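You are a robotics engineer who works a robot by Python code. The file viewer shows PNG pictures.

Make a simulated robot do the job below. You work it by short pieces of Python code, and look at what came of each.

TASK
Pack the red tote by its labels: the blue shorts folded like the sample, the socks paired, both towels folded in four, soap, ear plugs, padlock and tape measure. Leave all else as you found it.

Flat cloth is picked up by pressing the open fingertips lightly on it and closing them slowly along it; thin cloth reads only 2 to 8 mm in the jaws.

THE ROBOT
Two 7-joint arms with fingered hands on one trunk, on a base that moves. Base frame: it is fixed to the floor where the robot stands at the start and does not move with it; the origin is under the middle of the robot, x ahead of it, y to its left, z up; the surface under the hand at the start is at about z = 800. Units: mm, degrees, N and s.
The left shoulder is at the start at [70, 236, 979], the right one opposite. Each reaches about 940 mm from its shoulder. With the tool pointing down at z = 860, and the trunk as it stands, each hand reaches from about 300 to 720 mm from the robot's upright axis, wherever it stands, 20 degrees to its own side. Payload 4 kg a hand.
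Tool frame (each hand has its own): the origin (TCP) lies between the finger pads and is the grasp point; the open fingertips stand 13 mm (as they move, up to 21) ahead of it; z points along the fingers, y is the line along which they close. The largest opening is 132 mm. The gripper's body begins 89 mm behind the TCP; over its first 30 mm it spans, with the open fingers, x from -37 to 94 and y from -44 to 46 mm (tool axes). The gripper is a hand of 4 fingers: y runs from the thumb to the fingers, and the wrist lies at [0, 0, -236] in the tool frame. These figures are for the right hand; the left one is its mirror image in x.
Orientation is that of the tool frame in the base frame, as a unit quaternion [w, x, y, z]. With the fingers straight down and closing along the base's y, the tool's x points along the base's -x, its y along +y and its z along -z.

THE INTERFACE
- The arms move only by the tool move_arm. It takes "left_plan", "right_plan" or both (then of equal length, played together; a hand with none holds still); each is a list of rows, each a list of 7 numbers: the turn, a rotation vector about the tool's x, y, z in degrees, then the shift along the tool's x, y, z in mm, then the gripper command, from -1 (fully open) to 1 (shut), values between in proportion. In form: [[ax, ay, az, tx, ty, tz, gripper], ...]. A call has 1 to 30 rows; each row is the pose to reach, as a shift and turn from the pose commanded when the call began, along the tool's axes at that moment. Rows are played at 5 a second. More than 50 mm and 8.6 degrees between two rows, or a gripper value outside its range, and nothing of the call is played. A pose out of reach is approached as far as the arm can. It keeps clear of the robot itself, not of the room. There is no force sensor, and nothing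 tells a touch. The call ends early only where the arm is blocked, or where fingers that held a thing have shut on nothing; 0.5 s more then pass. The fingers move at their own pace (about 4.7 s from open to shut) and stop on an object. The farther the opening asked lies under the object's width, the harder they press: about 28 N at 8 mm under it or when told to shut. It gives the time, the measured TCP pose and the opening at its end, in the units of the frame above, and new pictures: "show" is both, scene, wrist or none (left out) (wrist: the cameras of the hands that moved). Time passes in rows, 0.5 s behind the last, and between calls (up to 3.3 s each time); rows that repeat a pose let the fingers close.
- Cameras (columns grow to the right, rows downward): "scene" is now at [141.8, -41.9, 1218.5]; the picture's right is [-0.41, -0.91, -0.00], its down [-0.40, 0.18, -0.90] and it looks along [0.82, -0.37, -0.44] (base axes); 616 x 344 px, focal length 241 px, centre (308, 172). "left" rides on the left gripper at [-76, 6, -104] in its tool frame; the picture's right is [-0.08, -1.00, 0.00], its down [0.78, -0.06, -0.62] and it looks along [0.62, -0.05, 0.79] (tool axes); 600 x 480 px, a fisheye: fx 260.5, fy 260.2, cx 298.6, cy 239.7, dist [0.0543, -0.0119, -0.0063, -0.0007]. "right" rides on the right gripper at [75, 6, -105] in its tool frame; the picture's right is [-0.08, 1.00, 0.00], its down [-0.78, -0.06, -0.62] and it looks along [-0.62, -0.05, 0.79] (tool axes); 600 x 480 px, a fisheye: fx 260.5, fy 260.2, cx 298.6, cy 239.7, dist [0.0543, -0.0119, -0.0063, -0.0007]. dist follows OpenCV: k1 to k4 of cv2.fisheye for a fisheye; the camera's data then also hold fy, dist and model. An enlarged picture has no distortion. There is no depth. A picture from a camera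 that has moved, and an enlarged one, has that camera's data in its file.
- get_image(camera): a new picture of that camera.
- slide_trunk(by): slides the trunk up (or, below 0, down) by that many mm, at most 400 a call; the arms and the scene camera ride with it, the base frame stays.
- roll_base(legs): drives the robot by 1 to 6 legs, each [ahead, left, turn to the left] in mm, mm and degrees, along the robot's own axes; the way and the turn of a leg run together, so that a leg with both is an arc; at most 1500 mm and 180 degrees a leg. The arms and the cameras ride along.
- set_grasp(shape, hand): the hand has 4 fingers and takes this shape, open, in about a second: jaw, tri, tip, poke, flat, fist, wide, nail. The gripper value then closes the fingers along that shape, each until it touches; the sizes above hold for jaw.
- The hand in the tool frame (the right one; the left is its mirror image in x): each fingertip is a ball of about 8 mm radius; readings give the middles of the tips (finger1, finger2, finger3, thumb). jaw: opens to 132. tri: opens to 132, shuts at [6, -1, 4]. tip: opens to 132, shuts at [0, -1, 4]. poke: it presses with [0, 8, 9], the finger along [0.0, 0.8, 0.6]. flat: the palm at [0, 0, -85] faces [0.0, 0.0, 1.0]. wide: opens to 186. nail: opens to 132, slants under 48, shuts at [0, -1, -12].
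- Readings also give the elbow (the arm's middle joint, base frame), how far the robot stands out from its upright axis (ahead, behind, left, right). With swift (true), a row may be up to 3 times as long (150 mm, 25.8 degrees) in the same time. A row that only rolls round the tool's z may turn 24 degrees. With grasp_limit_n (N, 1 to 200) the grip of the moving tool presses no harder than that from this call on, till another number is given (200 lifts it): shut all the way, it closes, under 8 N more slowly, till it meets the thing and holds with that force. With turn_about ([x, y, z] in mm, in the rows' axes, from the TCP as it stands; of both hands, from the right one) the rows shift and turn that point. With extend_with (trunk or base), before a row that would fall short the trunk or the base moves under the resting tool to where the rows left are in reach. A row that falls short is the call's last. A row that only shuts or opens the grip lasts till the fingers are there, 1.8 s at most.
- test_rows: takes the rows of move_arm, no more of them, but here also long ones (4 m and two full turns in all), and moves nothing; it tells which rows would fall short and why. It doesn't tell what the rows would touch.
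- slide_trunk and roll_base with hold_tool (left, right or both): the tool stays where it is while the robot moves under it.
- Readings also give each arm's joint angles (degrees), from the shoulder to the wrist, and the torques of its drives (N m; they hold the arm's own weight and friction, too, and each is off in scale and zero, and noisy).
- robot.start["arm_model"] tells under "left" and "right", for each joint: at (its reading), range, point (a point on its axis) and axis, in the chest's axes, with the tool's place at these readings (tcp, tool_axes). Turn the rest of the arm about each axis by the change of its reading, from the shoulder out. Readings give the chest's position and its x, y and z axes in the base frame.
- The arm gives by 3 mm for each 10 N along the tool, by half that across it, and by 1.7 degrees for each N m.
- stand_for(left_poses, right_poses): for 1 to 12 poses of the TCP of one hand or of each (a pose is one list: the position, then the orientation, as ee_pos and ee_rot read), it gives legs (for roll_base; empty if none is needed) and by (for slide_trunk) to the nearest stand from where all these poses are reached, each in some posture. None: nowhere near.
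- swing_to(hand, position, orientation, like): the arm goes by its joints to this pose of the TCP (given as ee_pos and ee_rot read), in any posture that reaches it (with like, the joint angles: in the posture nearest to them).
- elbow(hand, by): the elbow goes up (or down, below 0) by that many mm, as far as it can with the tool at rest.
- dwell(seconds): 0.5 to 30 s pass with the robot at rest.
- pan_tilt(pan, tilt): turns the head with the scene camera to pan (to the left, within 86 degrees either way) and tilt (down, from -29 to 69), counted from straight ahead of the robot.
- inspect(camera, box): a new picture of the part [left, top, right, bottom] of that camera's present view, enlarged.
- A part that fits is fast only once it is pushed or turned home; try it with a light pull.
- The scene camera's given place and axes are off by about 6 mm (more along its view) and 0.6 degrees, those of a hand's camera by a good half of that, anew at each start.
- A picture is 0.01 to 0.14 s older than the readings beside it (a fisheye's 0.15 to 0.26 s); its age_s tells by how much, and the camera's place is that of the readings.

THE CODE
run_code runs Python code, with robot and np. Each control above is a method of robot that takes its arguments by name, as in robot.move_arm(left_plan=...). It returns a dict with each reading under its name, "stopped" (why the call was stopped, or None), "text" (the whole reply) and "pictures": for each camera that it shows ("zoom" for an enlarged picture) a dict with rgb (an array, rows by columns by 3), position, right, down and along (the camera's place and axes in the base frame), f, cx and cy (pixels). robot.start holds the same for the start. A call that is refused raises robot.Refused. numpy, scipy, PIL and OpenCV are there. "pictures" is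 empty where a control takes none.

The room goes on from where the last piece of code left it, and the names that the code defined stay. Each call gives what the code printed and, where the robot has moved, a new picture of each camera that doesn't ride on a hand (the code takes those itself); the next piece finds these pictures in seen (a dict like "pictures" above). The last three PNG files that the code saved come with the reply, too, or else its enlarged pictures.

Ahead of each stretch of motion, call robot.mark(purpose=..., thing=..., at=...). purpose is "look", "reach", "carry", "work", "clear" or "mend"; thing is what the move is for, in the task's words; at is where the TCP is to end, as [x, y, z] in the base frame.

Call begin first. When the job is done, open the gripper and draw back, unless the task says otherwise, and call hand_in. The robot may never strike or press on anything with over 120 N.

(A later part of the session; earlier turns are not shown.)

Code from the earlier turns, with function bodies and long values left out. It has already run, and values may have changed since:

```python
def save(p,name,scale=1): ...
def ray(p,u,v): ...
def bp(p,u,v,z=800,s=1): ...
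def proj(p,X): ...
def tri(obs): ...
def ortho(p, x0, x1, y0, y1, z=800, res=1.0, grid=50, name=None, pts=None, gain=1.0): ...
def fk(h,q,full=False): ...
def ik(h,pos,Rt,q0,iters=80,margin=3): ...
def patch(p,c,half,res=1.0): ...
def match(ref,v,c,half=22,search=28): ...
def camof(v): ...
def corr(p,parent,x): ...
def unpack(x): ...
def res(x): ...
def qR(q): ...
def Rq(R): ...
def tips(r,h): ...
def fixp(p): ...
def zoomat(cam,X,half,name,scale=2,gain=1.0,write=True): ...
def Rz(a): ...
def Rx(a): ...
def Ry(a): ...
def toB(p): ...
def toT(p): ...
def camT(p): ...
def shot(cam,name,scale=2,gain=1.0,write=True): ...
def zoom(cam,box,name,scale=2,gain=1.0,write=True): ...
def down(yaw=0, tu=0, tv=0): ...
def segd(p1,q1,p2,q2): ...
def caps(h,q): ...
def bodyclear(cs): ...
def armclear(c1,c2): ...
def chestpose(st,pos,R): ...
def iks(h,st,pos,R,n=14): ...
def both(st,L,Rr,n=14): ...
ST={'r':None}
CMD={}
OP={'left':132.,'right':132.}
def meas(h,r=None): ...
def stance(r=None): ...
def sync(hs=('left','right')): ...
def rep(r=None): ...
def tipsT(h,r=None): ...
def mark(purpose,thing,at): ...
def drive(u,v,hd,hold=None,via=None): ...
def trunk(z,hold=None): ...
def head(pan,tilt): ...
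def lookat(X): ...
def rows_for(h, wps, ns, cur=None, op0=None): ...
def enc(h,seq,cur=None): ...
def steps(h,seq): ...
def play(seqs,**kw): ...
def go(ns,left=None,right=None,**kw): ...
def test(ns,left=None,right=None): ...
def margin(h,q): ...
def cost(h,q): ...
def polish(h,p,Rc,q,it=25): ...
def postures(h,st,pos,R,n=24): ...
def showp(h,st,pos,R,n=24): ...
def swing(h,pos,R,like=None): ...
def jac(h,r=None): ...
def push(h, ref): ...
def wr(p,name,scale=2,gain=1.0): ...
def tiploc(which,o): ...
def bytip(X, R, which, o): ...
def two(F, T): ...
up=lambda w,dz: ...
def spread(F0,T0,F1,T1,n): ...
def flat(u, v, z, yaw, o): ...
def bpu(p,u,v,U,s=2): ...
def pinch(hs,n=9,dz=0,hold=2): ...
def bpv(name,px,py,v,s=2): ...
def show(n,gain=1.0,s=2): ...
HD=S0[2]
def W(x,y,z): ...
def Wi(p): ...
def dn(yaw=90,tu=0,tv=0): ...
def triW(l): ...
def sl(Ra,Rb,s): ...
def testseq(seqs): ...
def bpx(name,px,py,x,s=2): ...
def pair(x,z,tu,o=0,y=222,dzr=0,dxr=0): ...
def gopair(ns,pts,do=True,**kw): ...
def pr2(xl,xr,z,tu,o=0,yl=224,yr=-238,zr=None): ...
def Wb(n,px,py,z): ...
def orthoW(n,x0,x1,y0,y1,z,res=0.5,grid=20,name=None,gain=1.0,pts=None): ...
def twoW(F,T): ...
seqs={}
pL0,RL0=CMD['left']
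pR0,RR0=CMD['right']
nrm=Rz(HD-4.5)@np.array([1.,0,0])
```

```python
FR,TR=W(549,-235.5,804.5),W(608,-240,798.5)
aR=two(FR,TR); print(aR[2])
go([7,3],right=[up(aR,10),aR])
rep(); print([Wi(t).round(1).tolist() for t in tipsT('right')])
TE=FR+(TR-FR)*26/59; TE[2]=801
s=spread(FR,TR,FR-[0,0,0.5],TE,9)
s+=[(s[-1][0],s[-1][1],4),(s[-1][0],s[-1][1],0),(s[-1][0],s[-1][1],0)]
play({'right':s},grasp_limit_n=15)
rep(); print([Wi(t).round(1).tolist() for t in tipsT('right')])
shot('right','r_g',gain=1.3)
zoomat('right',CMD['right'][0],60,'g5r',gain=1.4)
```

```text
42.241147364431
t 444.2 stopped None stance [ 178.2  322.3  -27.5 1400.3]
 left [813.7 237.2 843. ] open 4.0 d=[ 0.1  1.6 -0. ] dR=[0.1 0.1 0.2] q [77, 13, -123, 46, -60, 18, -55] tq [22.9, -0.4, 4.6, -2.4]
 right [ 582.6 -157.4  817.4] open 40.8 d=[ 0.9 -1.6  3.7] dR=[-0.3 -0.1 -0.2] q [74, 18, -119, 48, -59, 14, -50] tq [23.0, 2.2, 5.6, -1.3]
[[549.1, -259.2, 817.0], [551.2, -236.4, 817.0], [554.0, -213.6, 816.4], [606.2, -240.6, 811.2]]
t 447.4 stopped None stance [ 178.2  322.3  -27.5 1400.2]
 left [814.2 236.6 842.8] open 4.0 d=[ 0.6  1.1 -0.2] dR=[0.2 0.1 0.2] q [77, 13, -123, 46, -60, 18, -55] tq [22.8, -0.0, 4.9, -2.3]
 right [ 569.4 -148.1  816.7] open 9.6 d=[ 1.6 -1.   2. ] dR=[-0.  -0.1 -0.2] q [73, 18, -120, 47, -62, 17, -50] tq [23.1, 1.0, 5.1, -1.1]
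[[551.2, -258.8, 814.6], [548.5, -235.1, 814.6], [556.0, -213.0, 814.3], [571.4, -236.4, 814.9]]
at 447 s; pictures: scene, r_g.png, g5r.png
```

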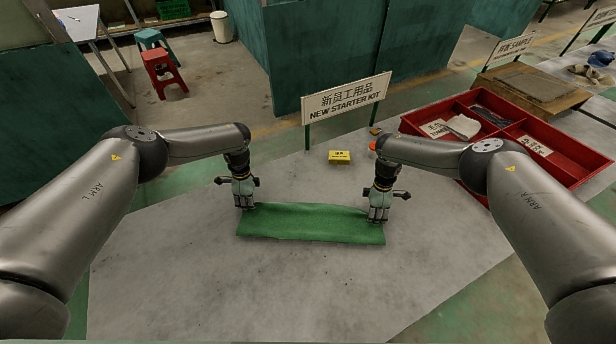

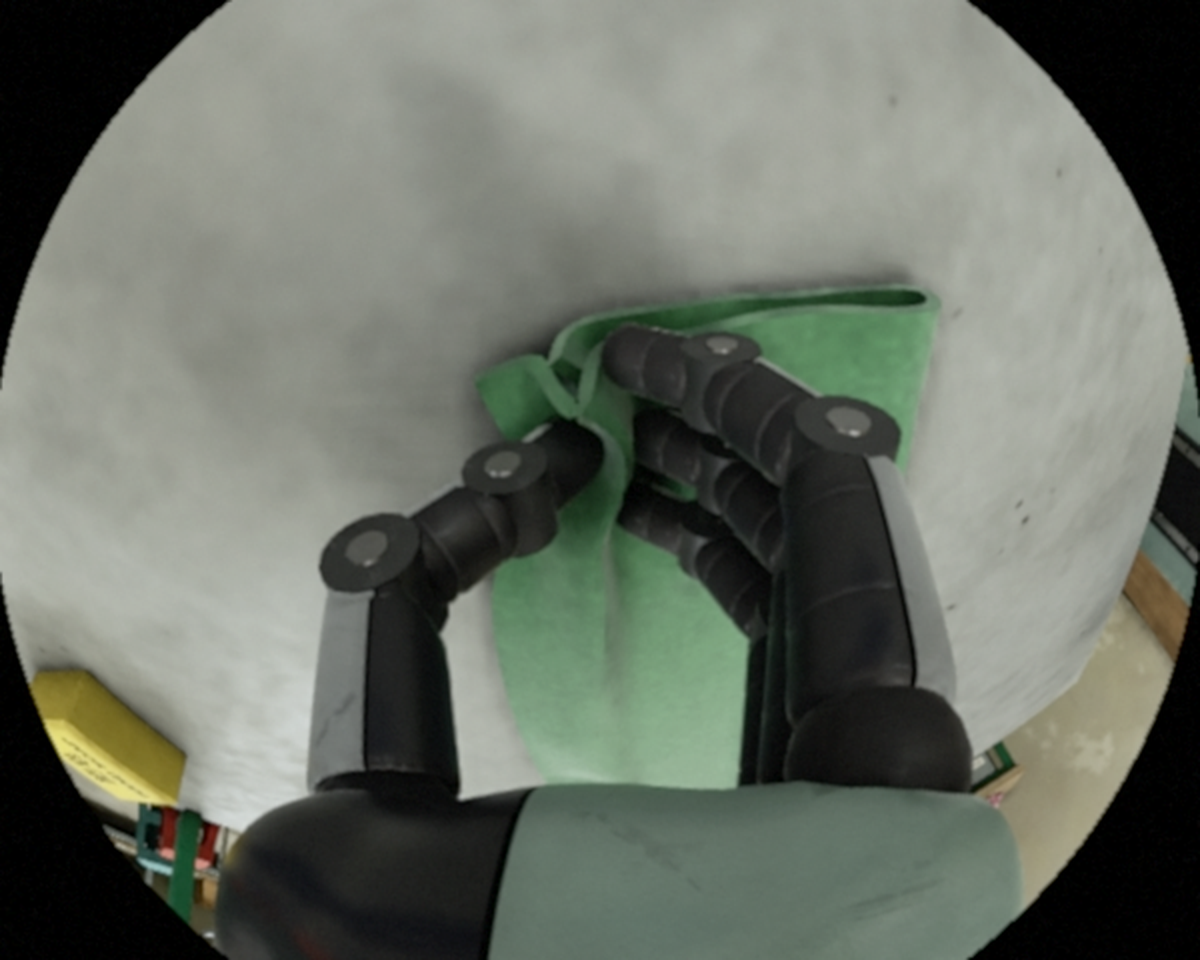

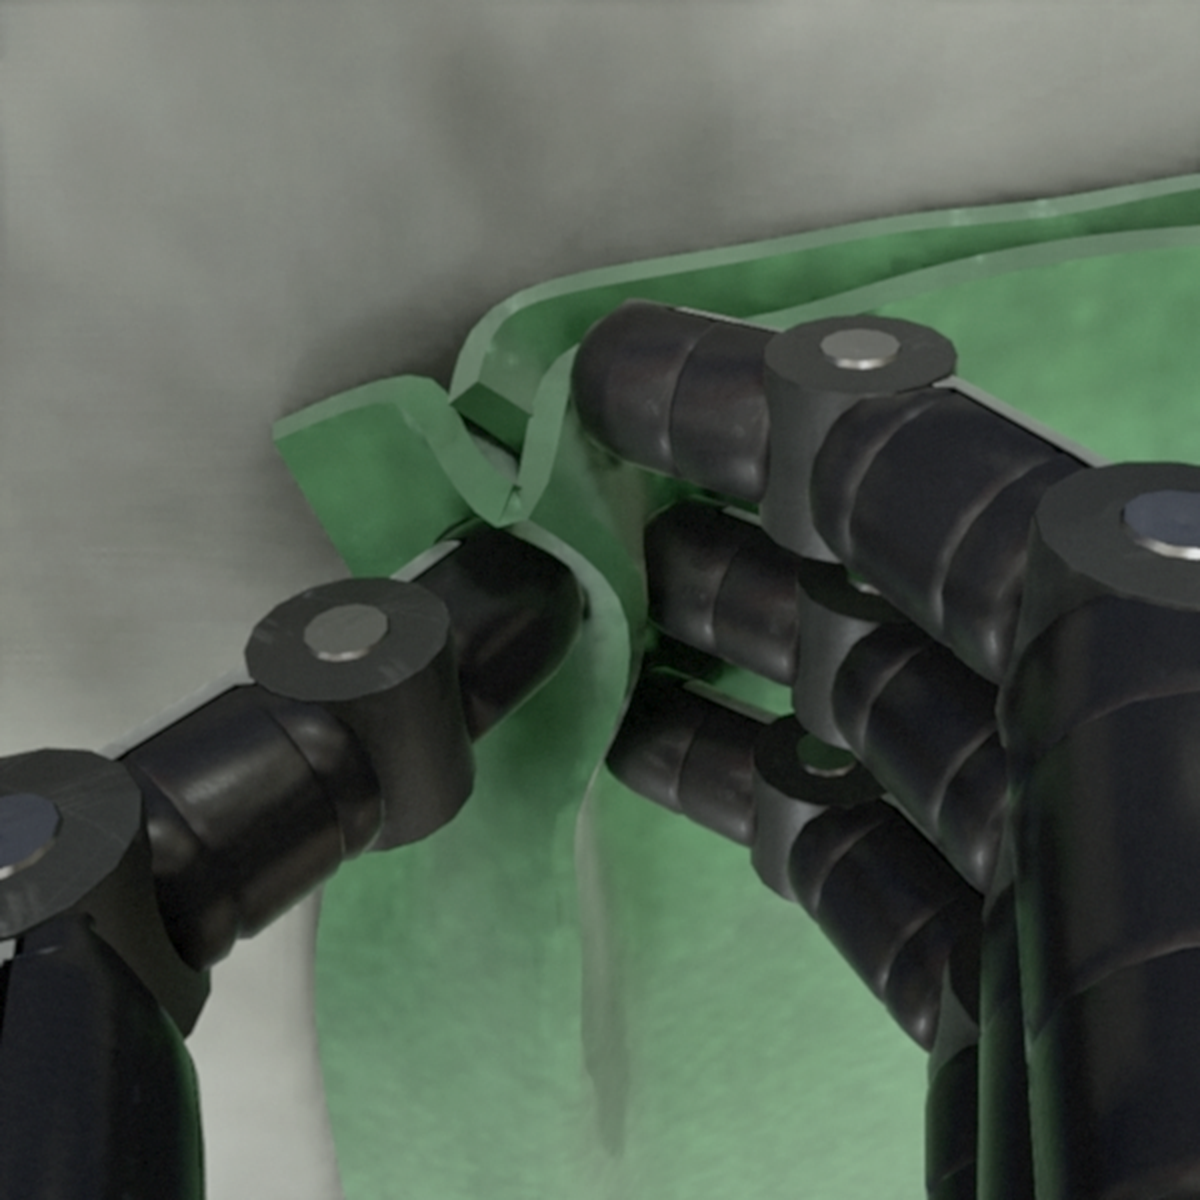

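```python
pR0,RR0=CMD['right']
go([4],right=[(pR0-nrm*4+[0,0,26],dn(85.5,-6,0),0)])
rep()
shot('right','r_g',gain=1.3)
zoomat('right',CMD['right'][0],60,'g5r',gain=1.4)
```

```text
t 448.6 stopped None stance [ 178.2  322.3  -27.5 1400.1]
 left [814.5 236.3 842.7] open 4.0 d=[ 0.8  0.7 -0.3] dR=[0.2 0.1 0.2] q [77, 13, -123, 46, -60, 18, -55] tq [23.1, 0.0, 5.0, -2.2]
 right [ 564.8 -146.2  841. ] open 8.8 d=[ 0.3 -1.1  0.3] dR=[-0.   0.4 -0. ] q [77, 25, -116, 64, -61, 6, -44] tq [26.9, 1.6, 8.2, -1.8]
at 449 s; pictures: scene, r_g.png, g5r.png
```

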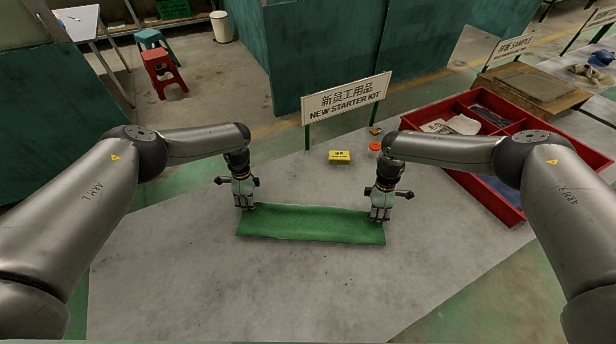

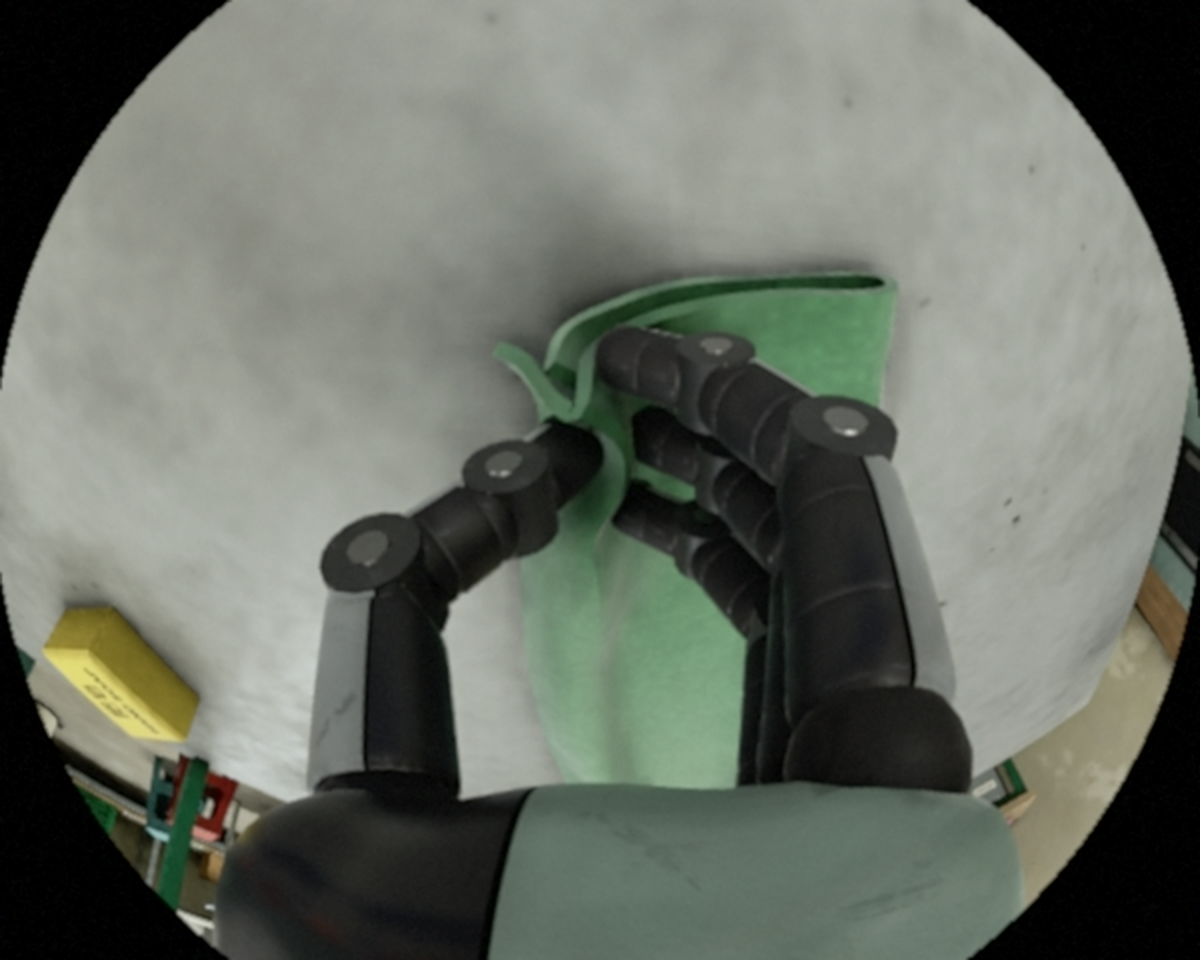

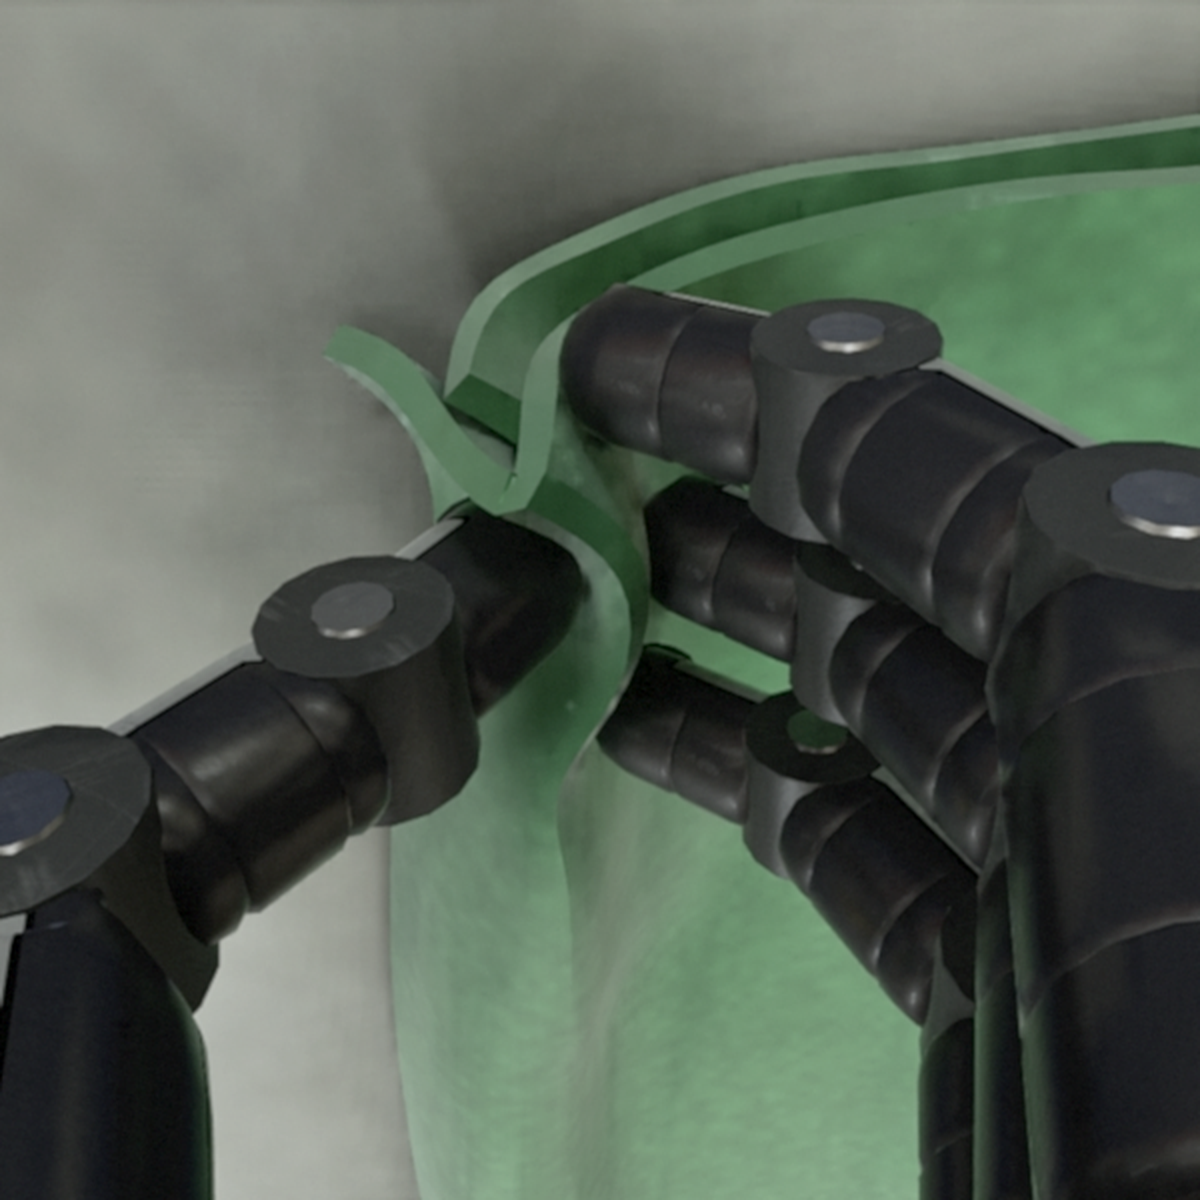

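```python
p,R=CMD['right']
play({'right':[(p,R,16)]*3})
rep()
zoomat('right',CMD['right'][0],60,'g5r',gain=1.4)
```

```text
t 449.9 stopped None stance [ 178.2  322.3  -27.5 1400.2]
 left [814.3 236.2 842.7] open 4.0 d=[ 0.7  0.6 -0.3] dR=[0.2 0.1 0.2] q [77, 13, -123, 46, -60, 18, -55] tq [23.4, 0.5, 4.6, -2.6]
 right [ 564.3 -146.2  840.8] open 16.6 d=[-0.2 -1.2  0.1] dR=[-0.3 -0.1 -0. ] q [77, 26, -116, 64, -60, 6, -44] tq [26.8, 2.5, 9.1, -1.0]
at 450 s; pictures: scene, g5r.png
```

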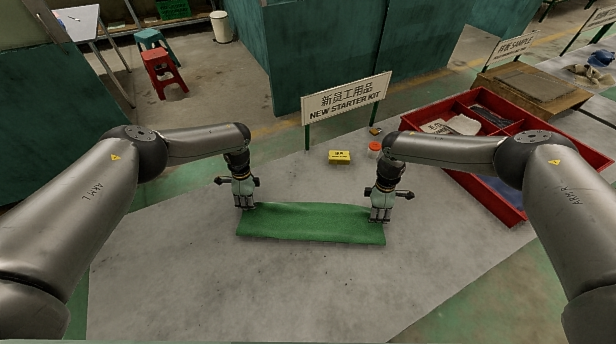

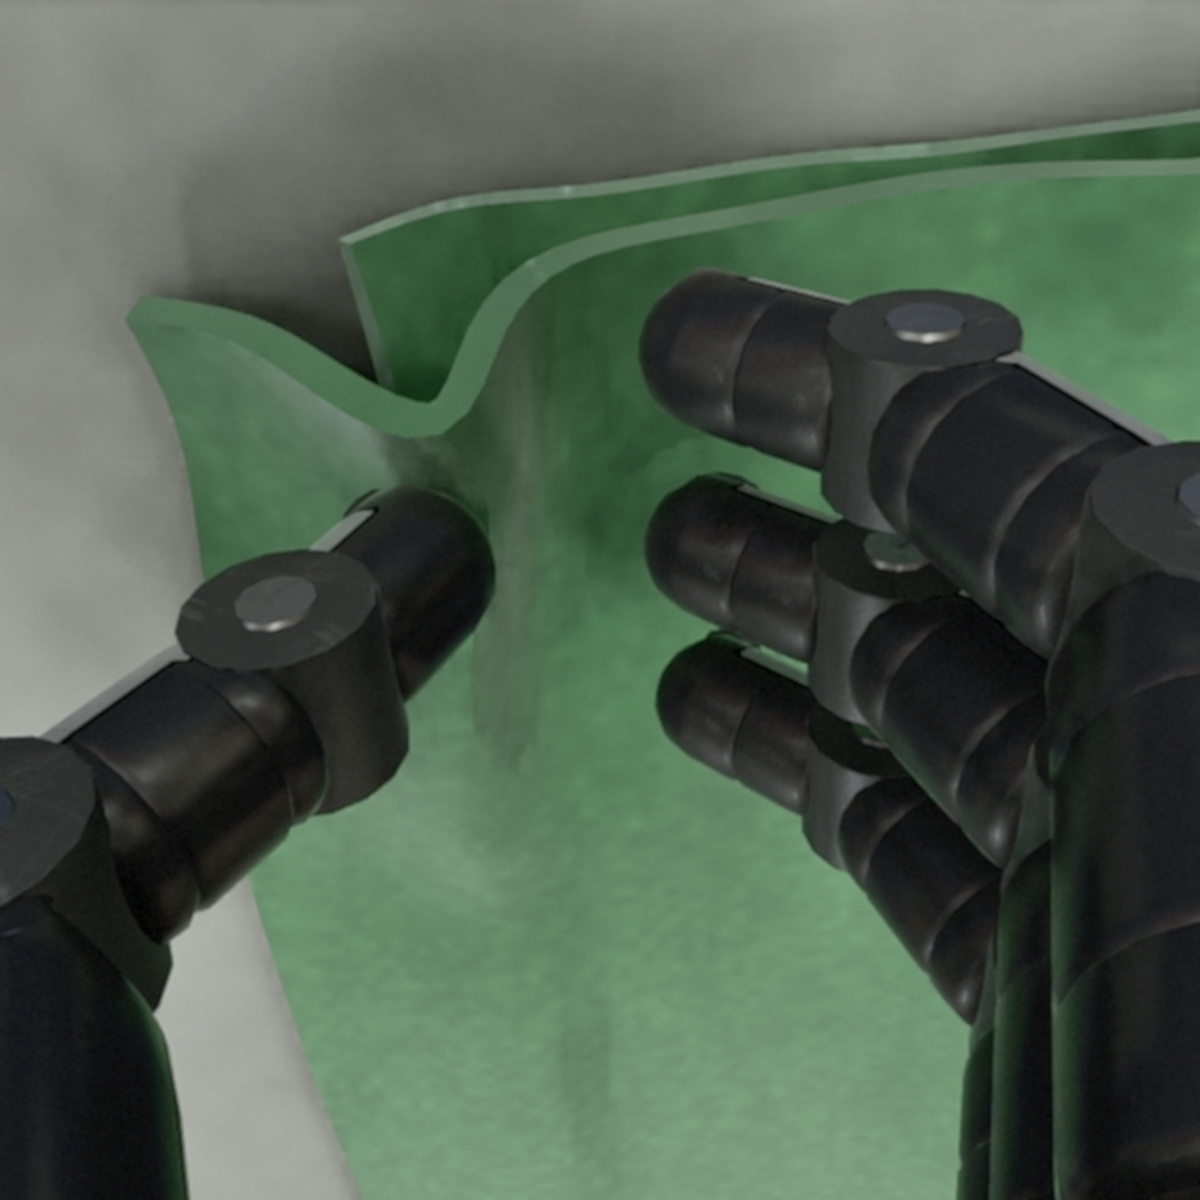

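```python
print('top corner',Wb('g5r',130,318,805),'top edge',Wb('g5r',200,550,805),Wb('g5r',255,900,805),'bottom corner',Wb('g5r',342,243,805))
print('crest',[Wb('g5r',428,436,z) for z in (815,820,825,830)],'foot',Wb('g5r',560,270,809))
print('ridge',[Wb('g5r',490,700,z) for z in (815,822)])
print([Wi(t).round(1).tolist() for t in tipsT('right')])
zoomat('scene',W(580,-240,815),90,'g5',gain=1.6)
```

```text
top corner [607.0, -266.0] top edge [611.0, -233.0] [626.0, -163.0] bottom corner [580.0, -270.0]
crest [[575.0, -248.0], [574.0, -251.0], [574.0, -253.0], [573.0, -256.0]] foot [555.0, -263.0]
ridge [[576.0, -205.0], [575.0, -211.0]]
[[540.4, -259.4, 838.5], [542.2, -236.3, 836.8], [543.9, -213.4, 836.8], [576.5, -238.8, 834.7]]
at 450 s; pictures: g5.png
```

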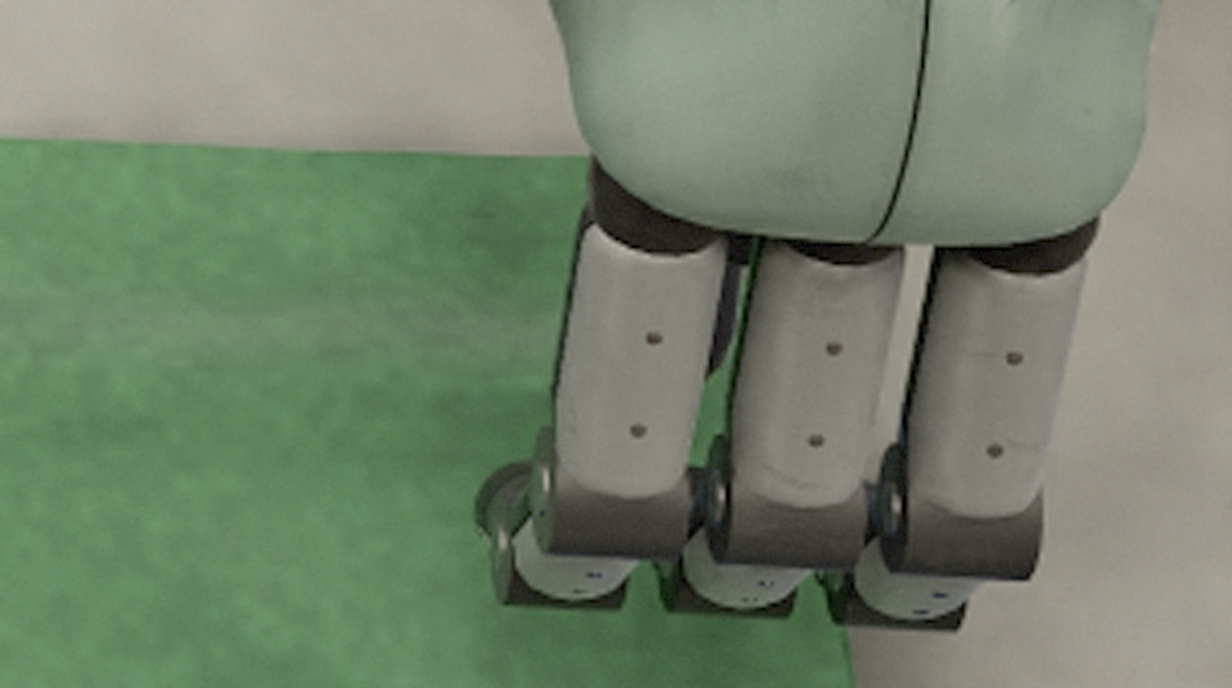

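```python
F0,T0=W(552,-238,809),W(602,-242,800.5); F1,T1=W(566,-239,808.5),W(591,-241,803)
a=two(F0,T0)
s=rows_for('right',[up(a,24),up(a,6),a],[4,3,2])+spread(F0,T0,F1,T1,7)
s+=[(s[-1][0],s[-1][1],4),(s[-1][0],s[-1][1],0),(s[-1][0],s[-1][1],0)]
if testseq({'right':s}):
    play({'right':s},grasp_limit_n=15)
    rep(); print([Wi(t).round(1).tolist() for t in tipsT('right')])
    zoomat('right',CMD['right'][0],60,'g5r',gain=1.4)
```

```text
['every row is in reach', 'right fingertips at the last pose, as now bent (base frame): [[567.0, -125.0, 817.0], [578.0, -105.0, 817.0], [588.0, -85.0, 817.0], [607.0, -120.0, 808.0]]']
t 454.6 stopped None stance [ 178.2  322.3  -27.5 1400. ]
 left [814.4 236.4 842.7] open 4.0 d=[ 0.8  0.8 -0.3] dR=[0.2 0.1 0.2] q [77, 13, -123, 46, -60, 18, -55] tq [22.6, -0.2, 4.5, -2.2]
 right [ 582.9 -157.2  817.9] open 7.0 d=[1.6 0.9 0. ] dR=[ 0.2 -0.1 -0.4] q [70, 2, -145, 20, -57, 50, -50] tq [27.0, 1.3, 2.1, -4.5]
[[571.5, -260.7, 817.3], [565.3, -237.5, 816.8], [573.3, -215.1, 816.8], [586.2, -238.5, 815.4]]
at 455 s; pictures: scene, g5r.png
```

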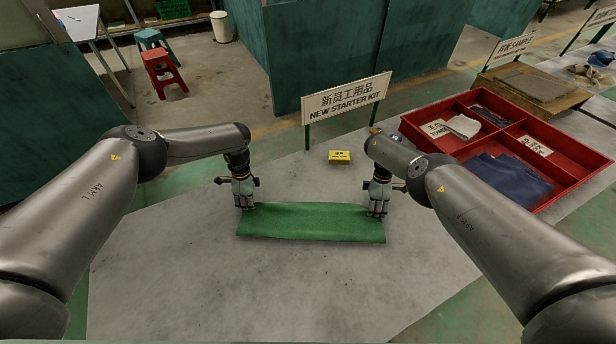

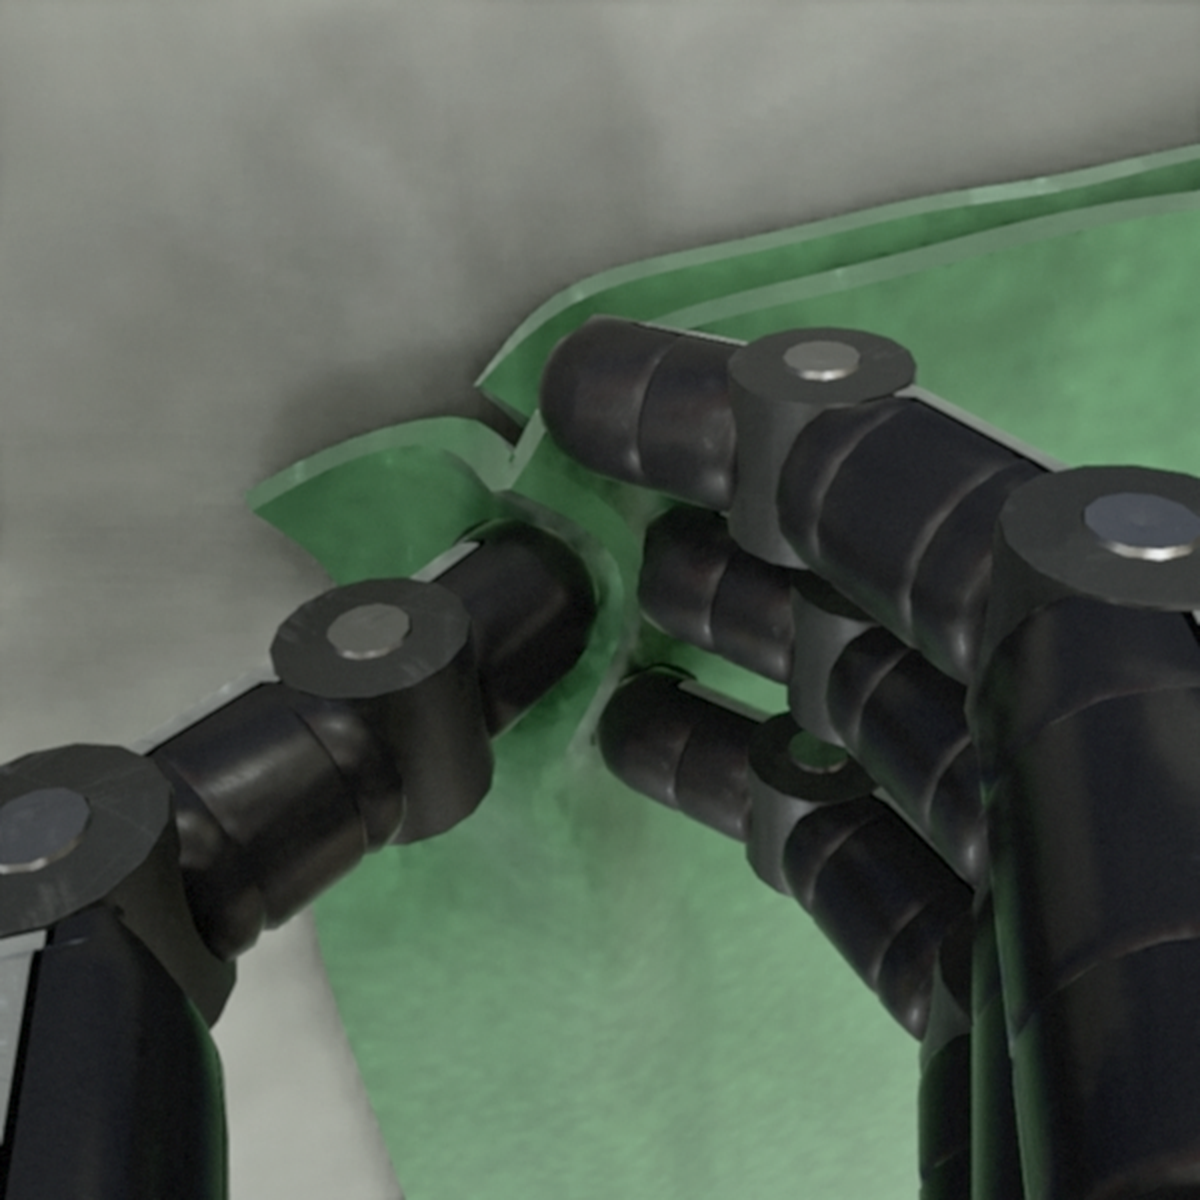

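```python
pR0,RR0=CMD['right']
print(Wi(pR0),Wi(CMD['left'][0]))
go([4],right=[(pR0-nrm*8+[0,0,25],dn(85.5,-6,0),0)])
rep()
shot('right','r_g',gain=1.3)
zoomat('right',CMD['right'][0],60,'g5r',gain=1.4)
```

```text
[ 579.3 -240.1  817.9] [603.6 216.5 843. ]
t 456.0 stopped None stance [ 178.2  322.3  -27.5 1399.7]
 left [814.4 236.4 842.6] open 4.0 d=[ 0.8  0.8 -0.4] dR=[0.2 0.1 0.2] q [77, 13, -123, 46, -60, 18, -55] tq [22.8, -0.0, 4.8, -2.3]
 right [ 573.9 -152.5  843.2] open 4.8 d=[-0.6  1.4  0.3] dR=[ 0.2 -0.2 -0.3] q [70, 26, -101, 58, -69, -2, -53] tq [26.4, 2.0, 8.6, -0.3]
at 456 s; pictures: scene, r_g.png, g5r.png
```

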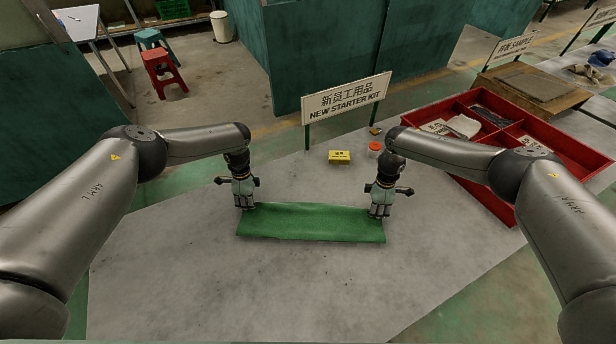

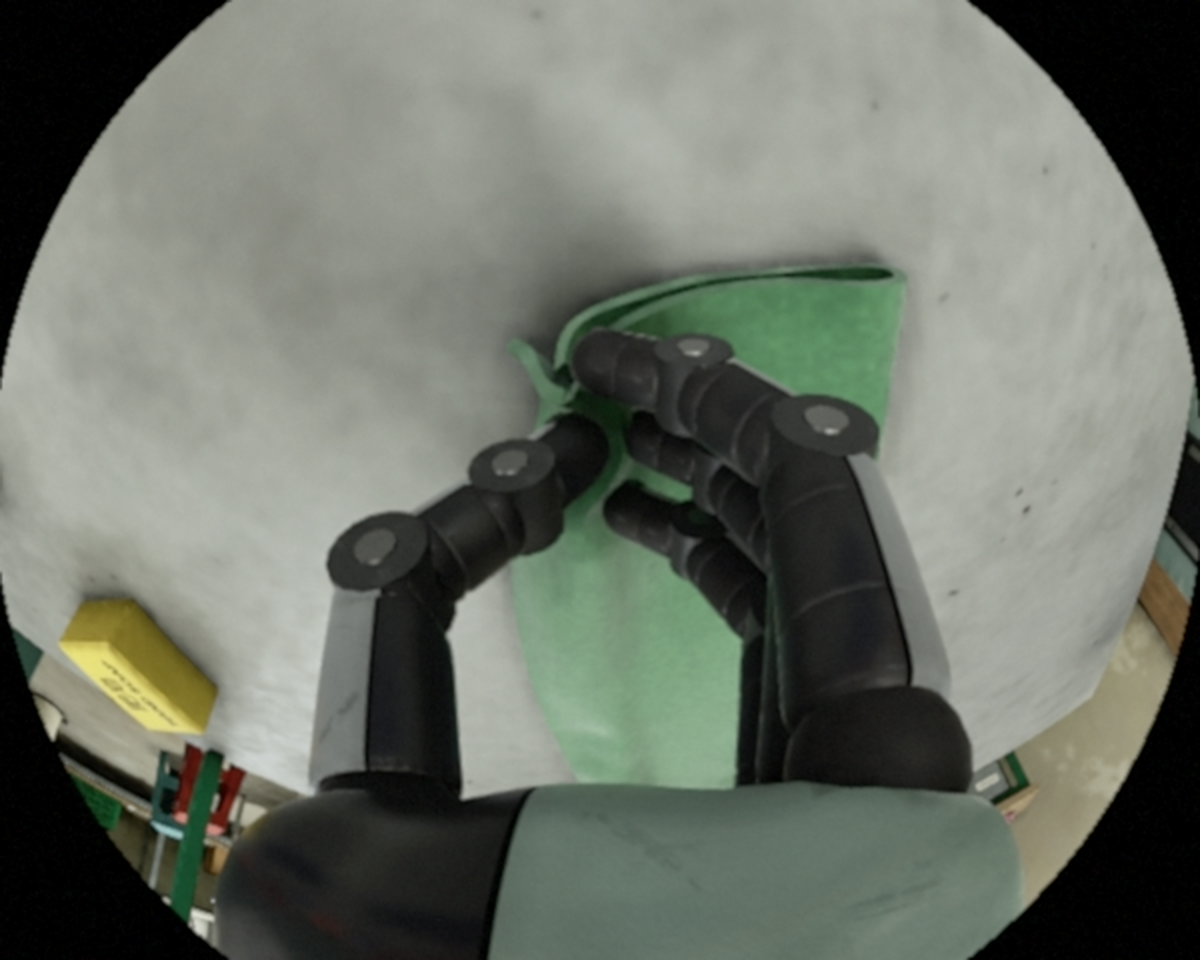

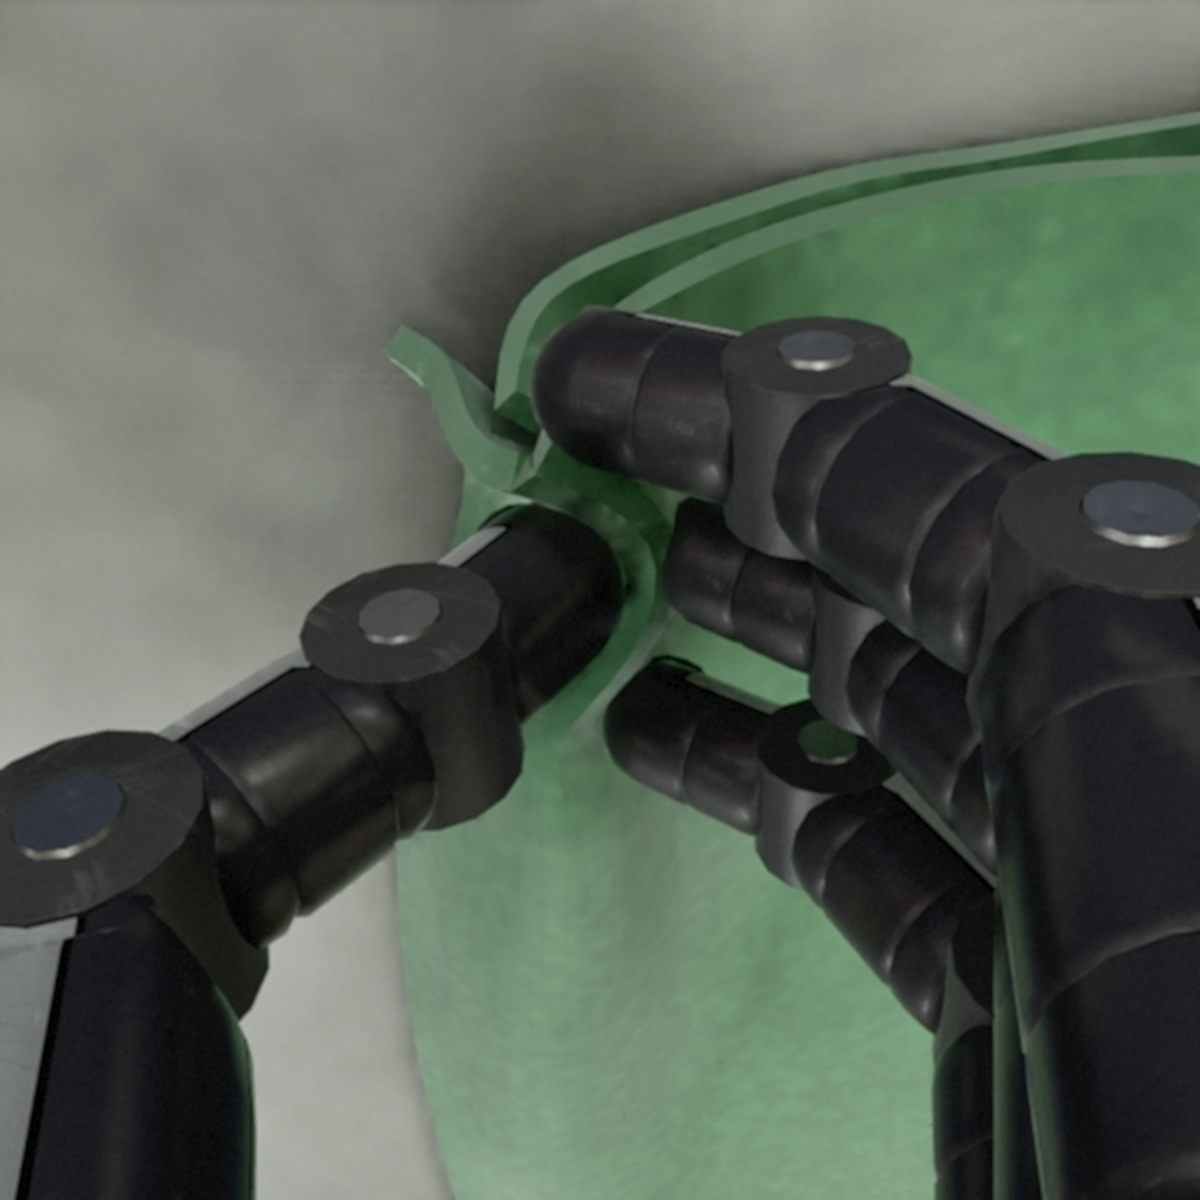

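```python
p,R=CMD['right']
play({'right':[(p,R,16),(p+nrm*3,R,22),(p+nrm*6,R,28),(p+nrm*8,R,34)]})
rep()
zoomat('right',W(585,-245,812),60,'g5r',gain=1.4)
```

```text
t 458.1 stopped None stance [ 178.2  322.3  -27.5 1399.7]
 left [814.3 236.1 842.6] open 4.0 d=[ 0.7  0.5 -0.4] dR=[0.2 0.1 0.2] q [77, 13, -123, 46, -60, 18, -55] tq [23.1, 0.2, 4.6, -2.3]
 right [ 581.1 -156.7  843. ] open 32.4 d=[-0.2  1.5  0.1] dR=[ 0.3 -0.2 -0.3] q [70, 24, -102, 54, -69, 0, -54] tq [27.5, 2.3, 8.3, -0.2]
at 458 s; pictures: scene, g5r.png
```

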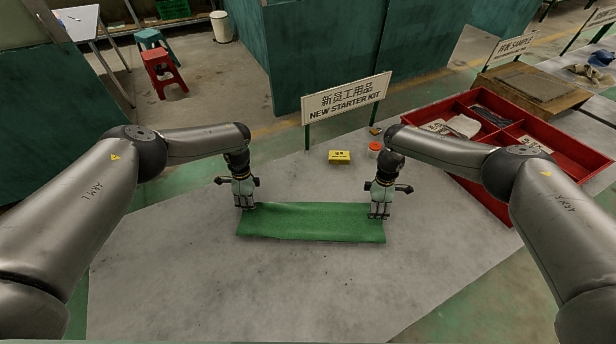

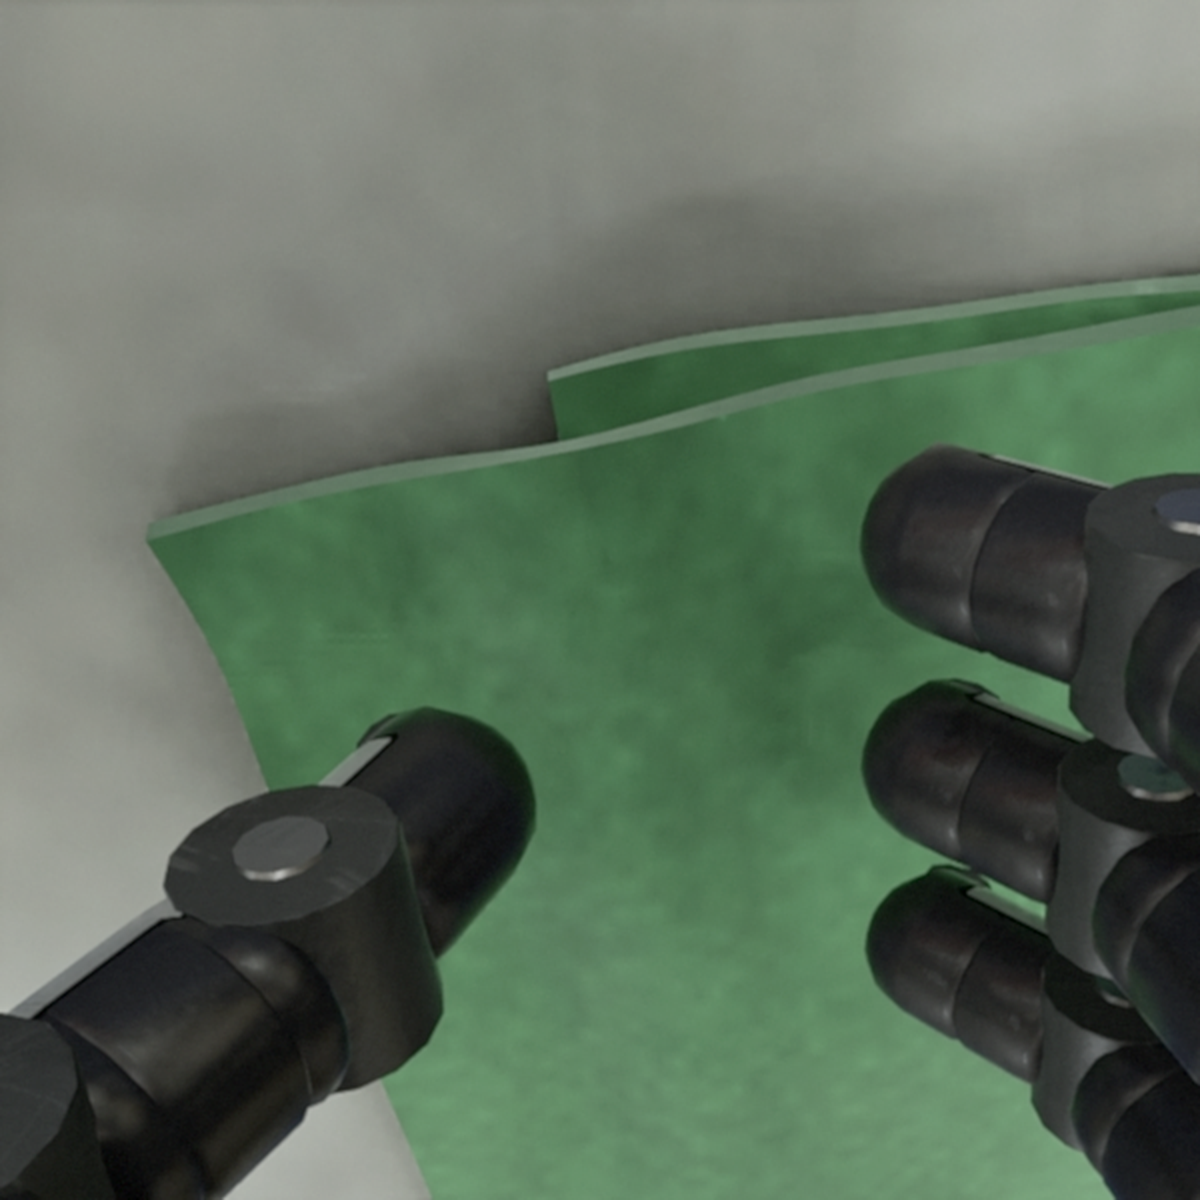

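```python
print('top corner',Wb('g5r',148,540,805),'top edge',Wb('g5r',265,780,805),'bottom corner',Wb('g5r',548,377,805))
Et=Wi(bp('g5r',250,745,805,2))[0]; Eb=Wi(bp('g5r',548,377,805,2))[0]+2
print(Et,Eb)
y=-240
F0,T0=W(Eb-25,y+4,804.5),W(Et-6,y-1,798.5)
T1=W(Eb+20,y,799.5); F1=W(Eb-24,y+4,808.5); F2=W(Eb-6,y+2,807.5); T2=W(Eb+19.5,y,802)
a=two(F0,T0); print(a[2])
s=rows_for('right',[up(a,14),a],[4,3])+spread(F0,T0,F0,T1,6)+spread(F0,T1,F1,T1,2)+spread(F1,T1,F2,T2,5)
s+=[(s[-1][0],s[-1][1],4),(s[-1][0],s[-1][1],0),(s[-1][0],s[-1][1],0)]
ok=testseq({'right':s})
```

```text
top corner [632.0, -264.0] top edge [631.0, -233.0] bottom corner [587.0, -273.0]
631.2195737285411 588.5440614049767
44.935889953988394
['right hand would fall short: row 19, 20, 21, 22, 23 (row 19: joint 3 at its end (1 is at the shoulder); short by 4.0 mm and 1.0 degrees; another posture of the arm reaches the last pose; with extend_with the robot looks for a place from which the rows are in reach)', 'right fingertips at the last pose, as now bent (base frame): [[574.0, -125.0, 820.0], [585.0, -104.0, 819.0], [596.0, -84.0, 820.0], [629.0, -127.0, 806.0]]']
at 458 s; pictures: scene
```

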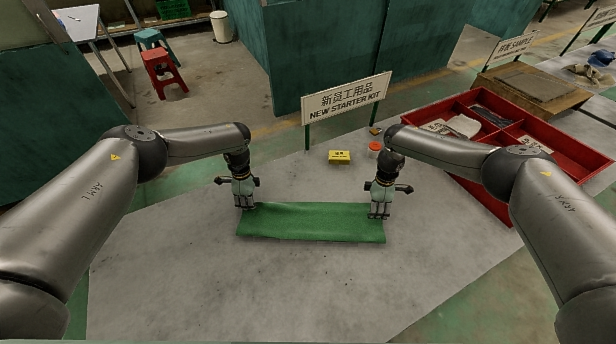

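```python
r=robot.slide_trunk(by=-85,hold_tool='both'); ST['r']=r; print(r['stopped']); rep()
sync(['right'])
F2=W(Eb-6,y+2,807.3); T2=W(Eb+19.5,y,802.7)
s=rows_for('right',[up(a,14),a],[4,3])+spread(F0,T0,F0,T1,6)+spread(F0,T1,F1,T1,2)+spread(F1,T1,F2,T2,5)
s+=[(s[-1][0],s[-1][1],4),(s[-1][0],s[-1][1],0),(s[-1][0],s[-1][1],0)]
if testseq({'right':s}):
    play({'right':s[:15]},grasp_limit_n=15)
    rep(); print([Wi(t).round(1).tolist() for t in tipsT('right')])
    zoomat('right',CMD['right'][0],60,'g5r',gain=1.4)
```

```text
None
t 459.9 stopped None stance [ 178.2  322.3  -27.5 1317. ]
 left [813.8 236.7 843.1] open 3.8 d=[0.2 1.1 0.1] dR=[0.2 0.1 0.2] q [86, 20, -119, 61, -67, 15, -51] tq [23.9, -0.4, 6.2, -2.3]
 right [ 580.5 -157.1  844.7] open 33.2 d=[-0.8  1.   1.8] dR=[ 0.3 -0.3 -0.3] q [78, 30, -98, 67, -77, -1, -48] tq [27.2, 1.7, 10.1, -0.8]
['every row is in reach', 'right fingertips at the last pose, as now bent (base frame): [[575.0, -126.0, 817.0], [585.0, -105.0, 816.0], [596.0, -85.0, 817.0], [630.0, -129.0, 805.0]]']
t 463.3 stopped None stance [ 178.2  322.3  -27.5 1314.3]
 left [814.3 237.5 842.2] open 3.8 d=[ 0.7  1.9 -0.8] dR=[0.1 0.2 0.2] q [87, 20, -119, 61, -68, 15, -51] tq [23.6, 0.4, 6.7, -1.6]
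 right [ 591.5 -159.9  816.6] open 21.6 d=[2.3 0.1 0.4] dR=[-0.3  0.1 -0.1] q [79, 16, -114, 43, -76, 19, -57] tq [26.7, 1.7, 5.9, -2.0]
[[568.6, -257.7, 815.7], [570.5, -235.4, 816.1], [572.2, -212.4, 816.4], [604.7, -238.2, 811.3]]
at 463 s; pictures: scene, g5r.png
```

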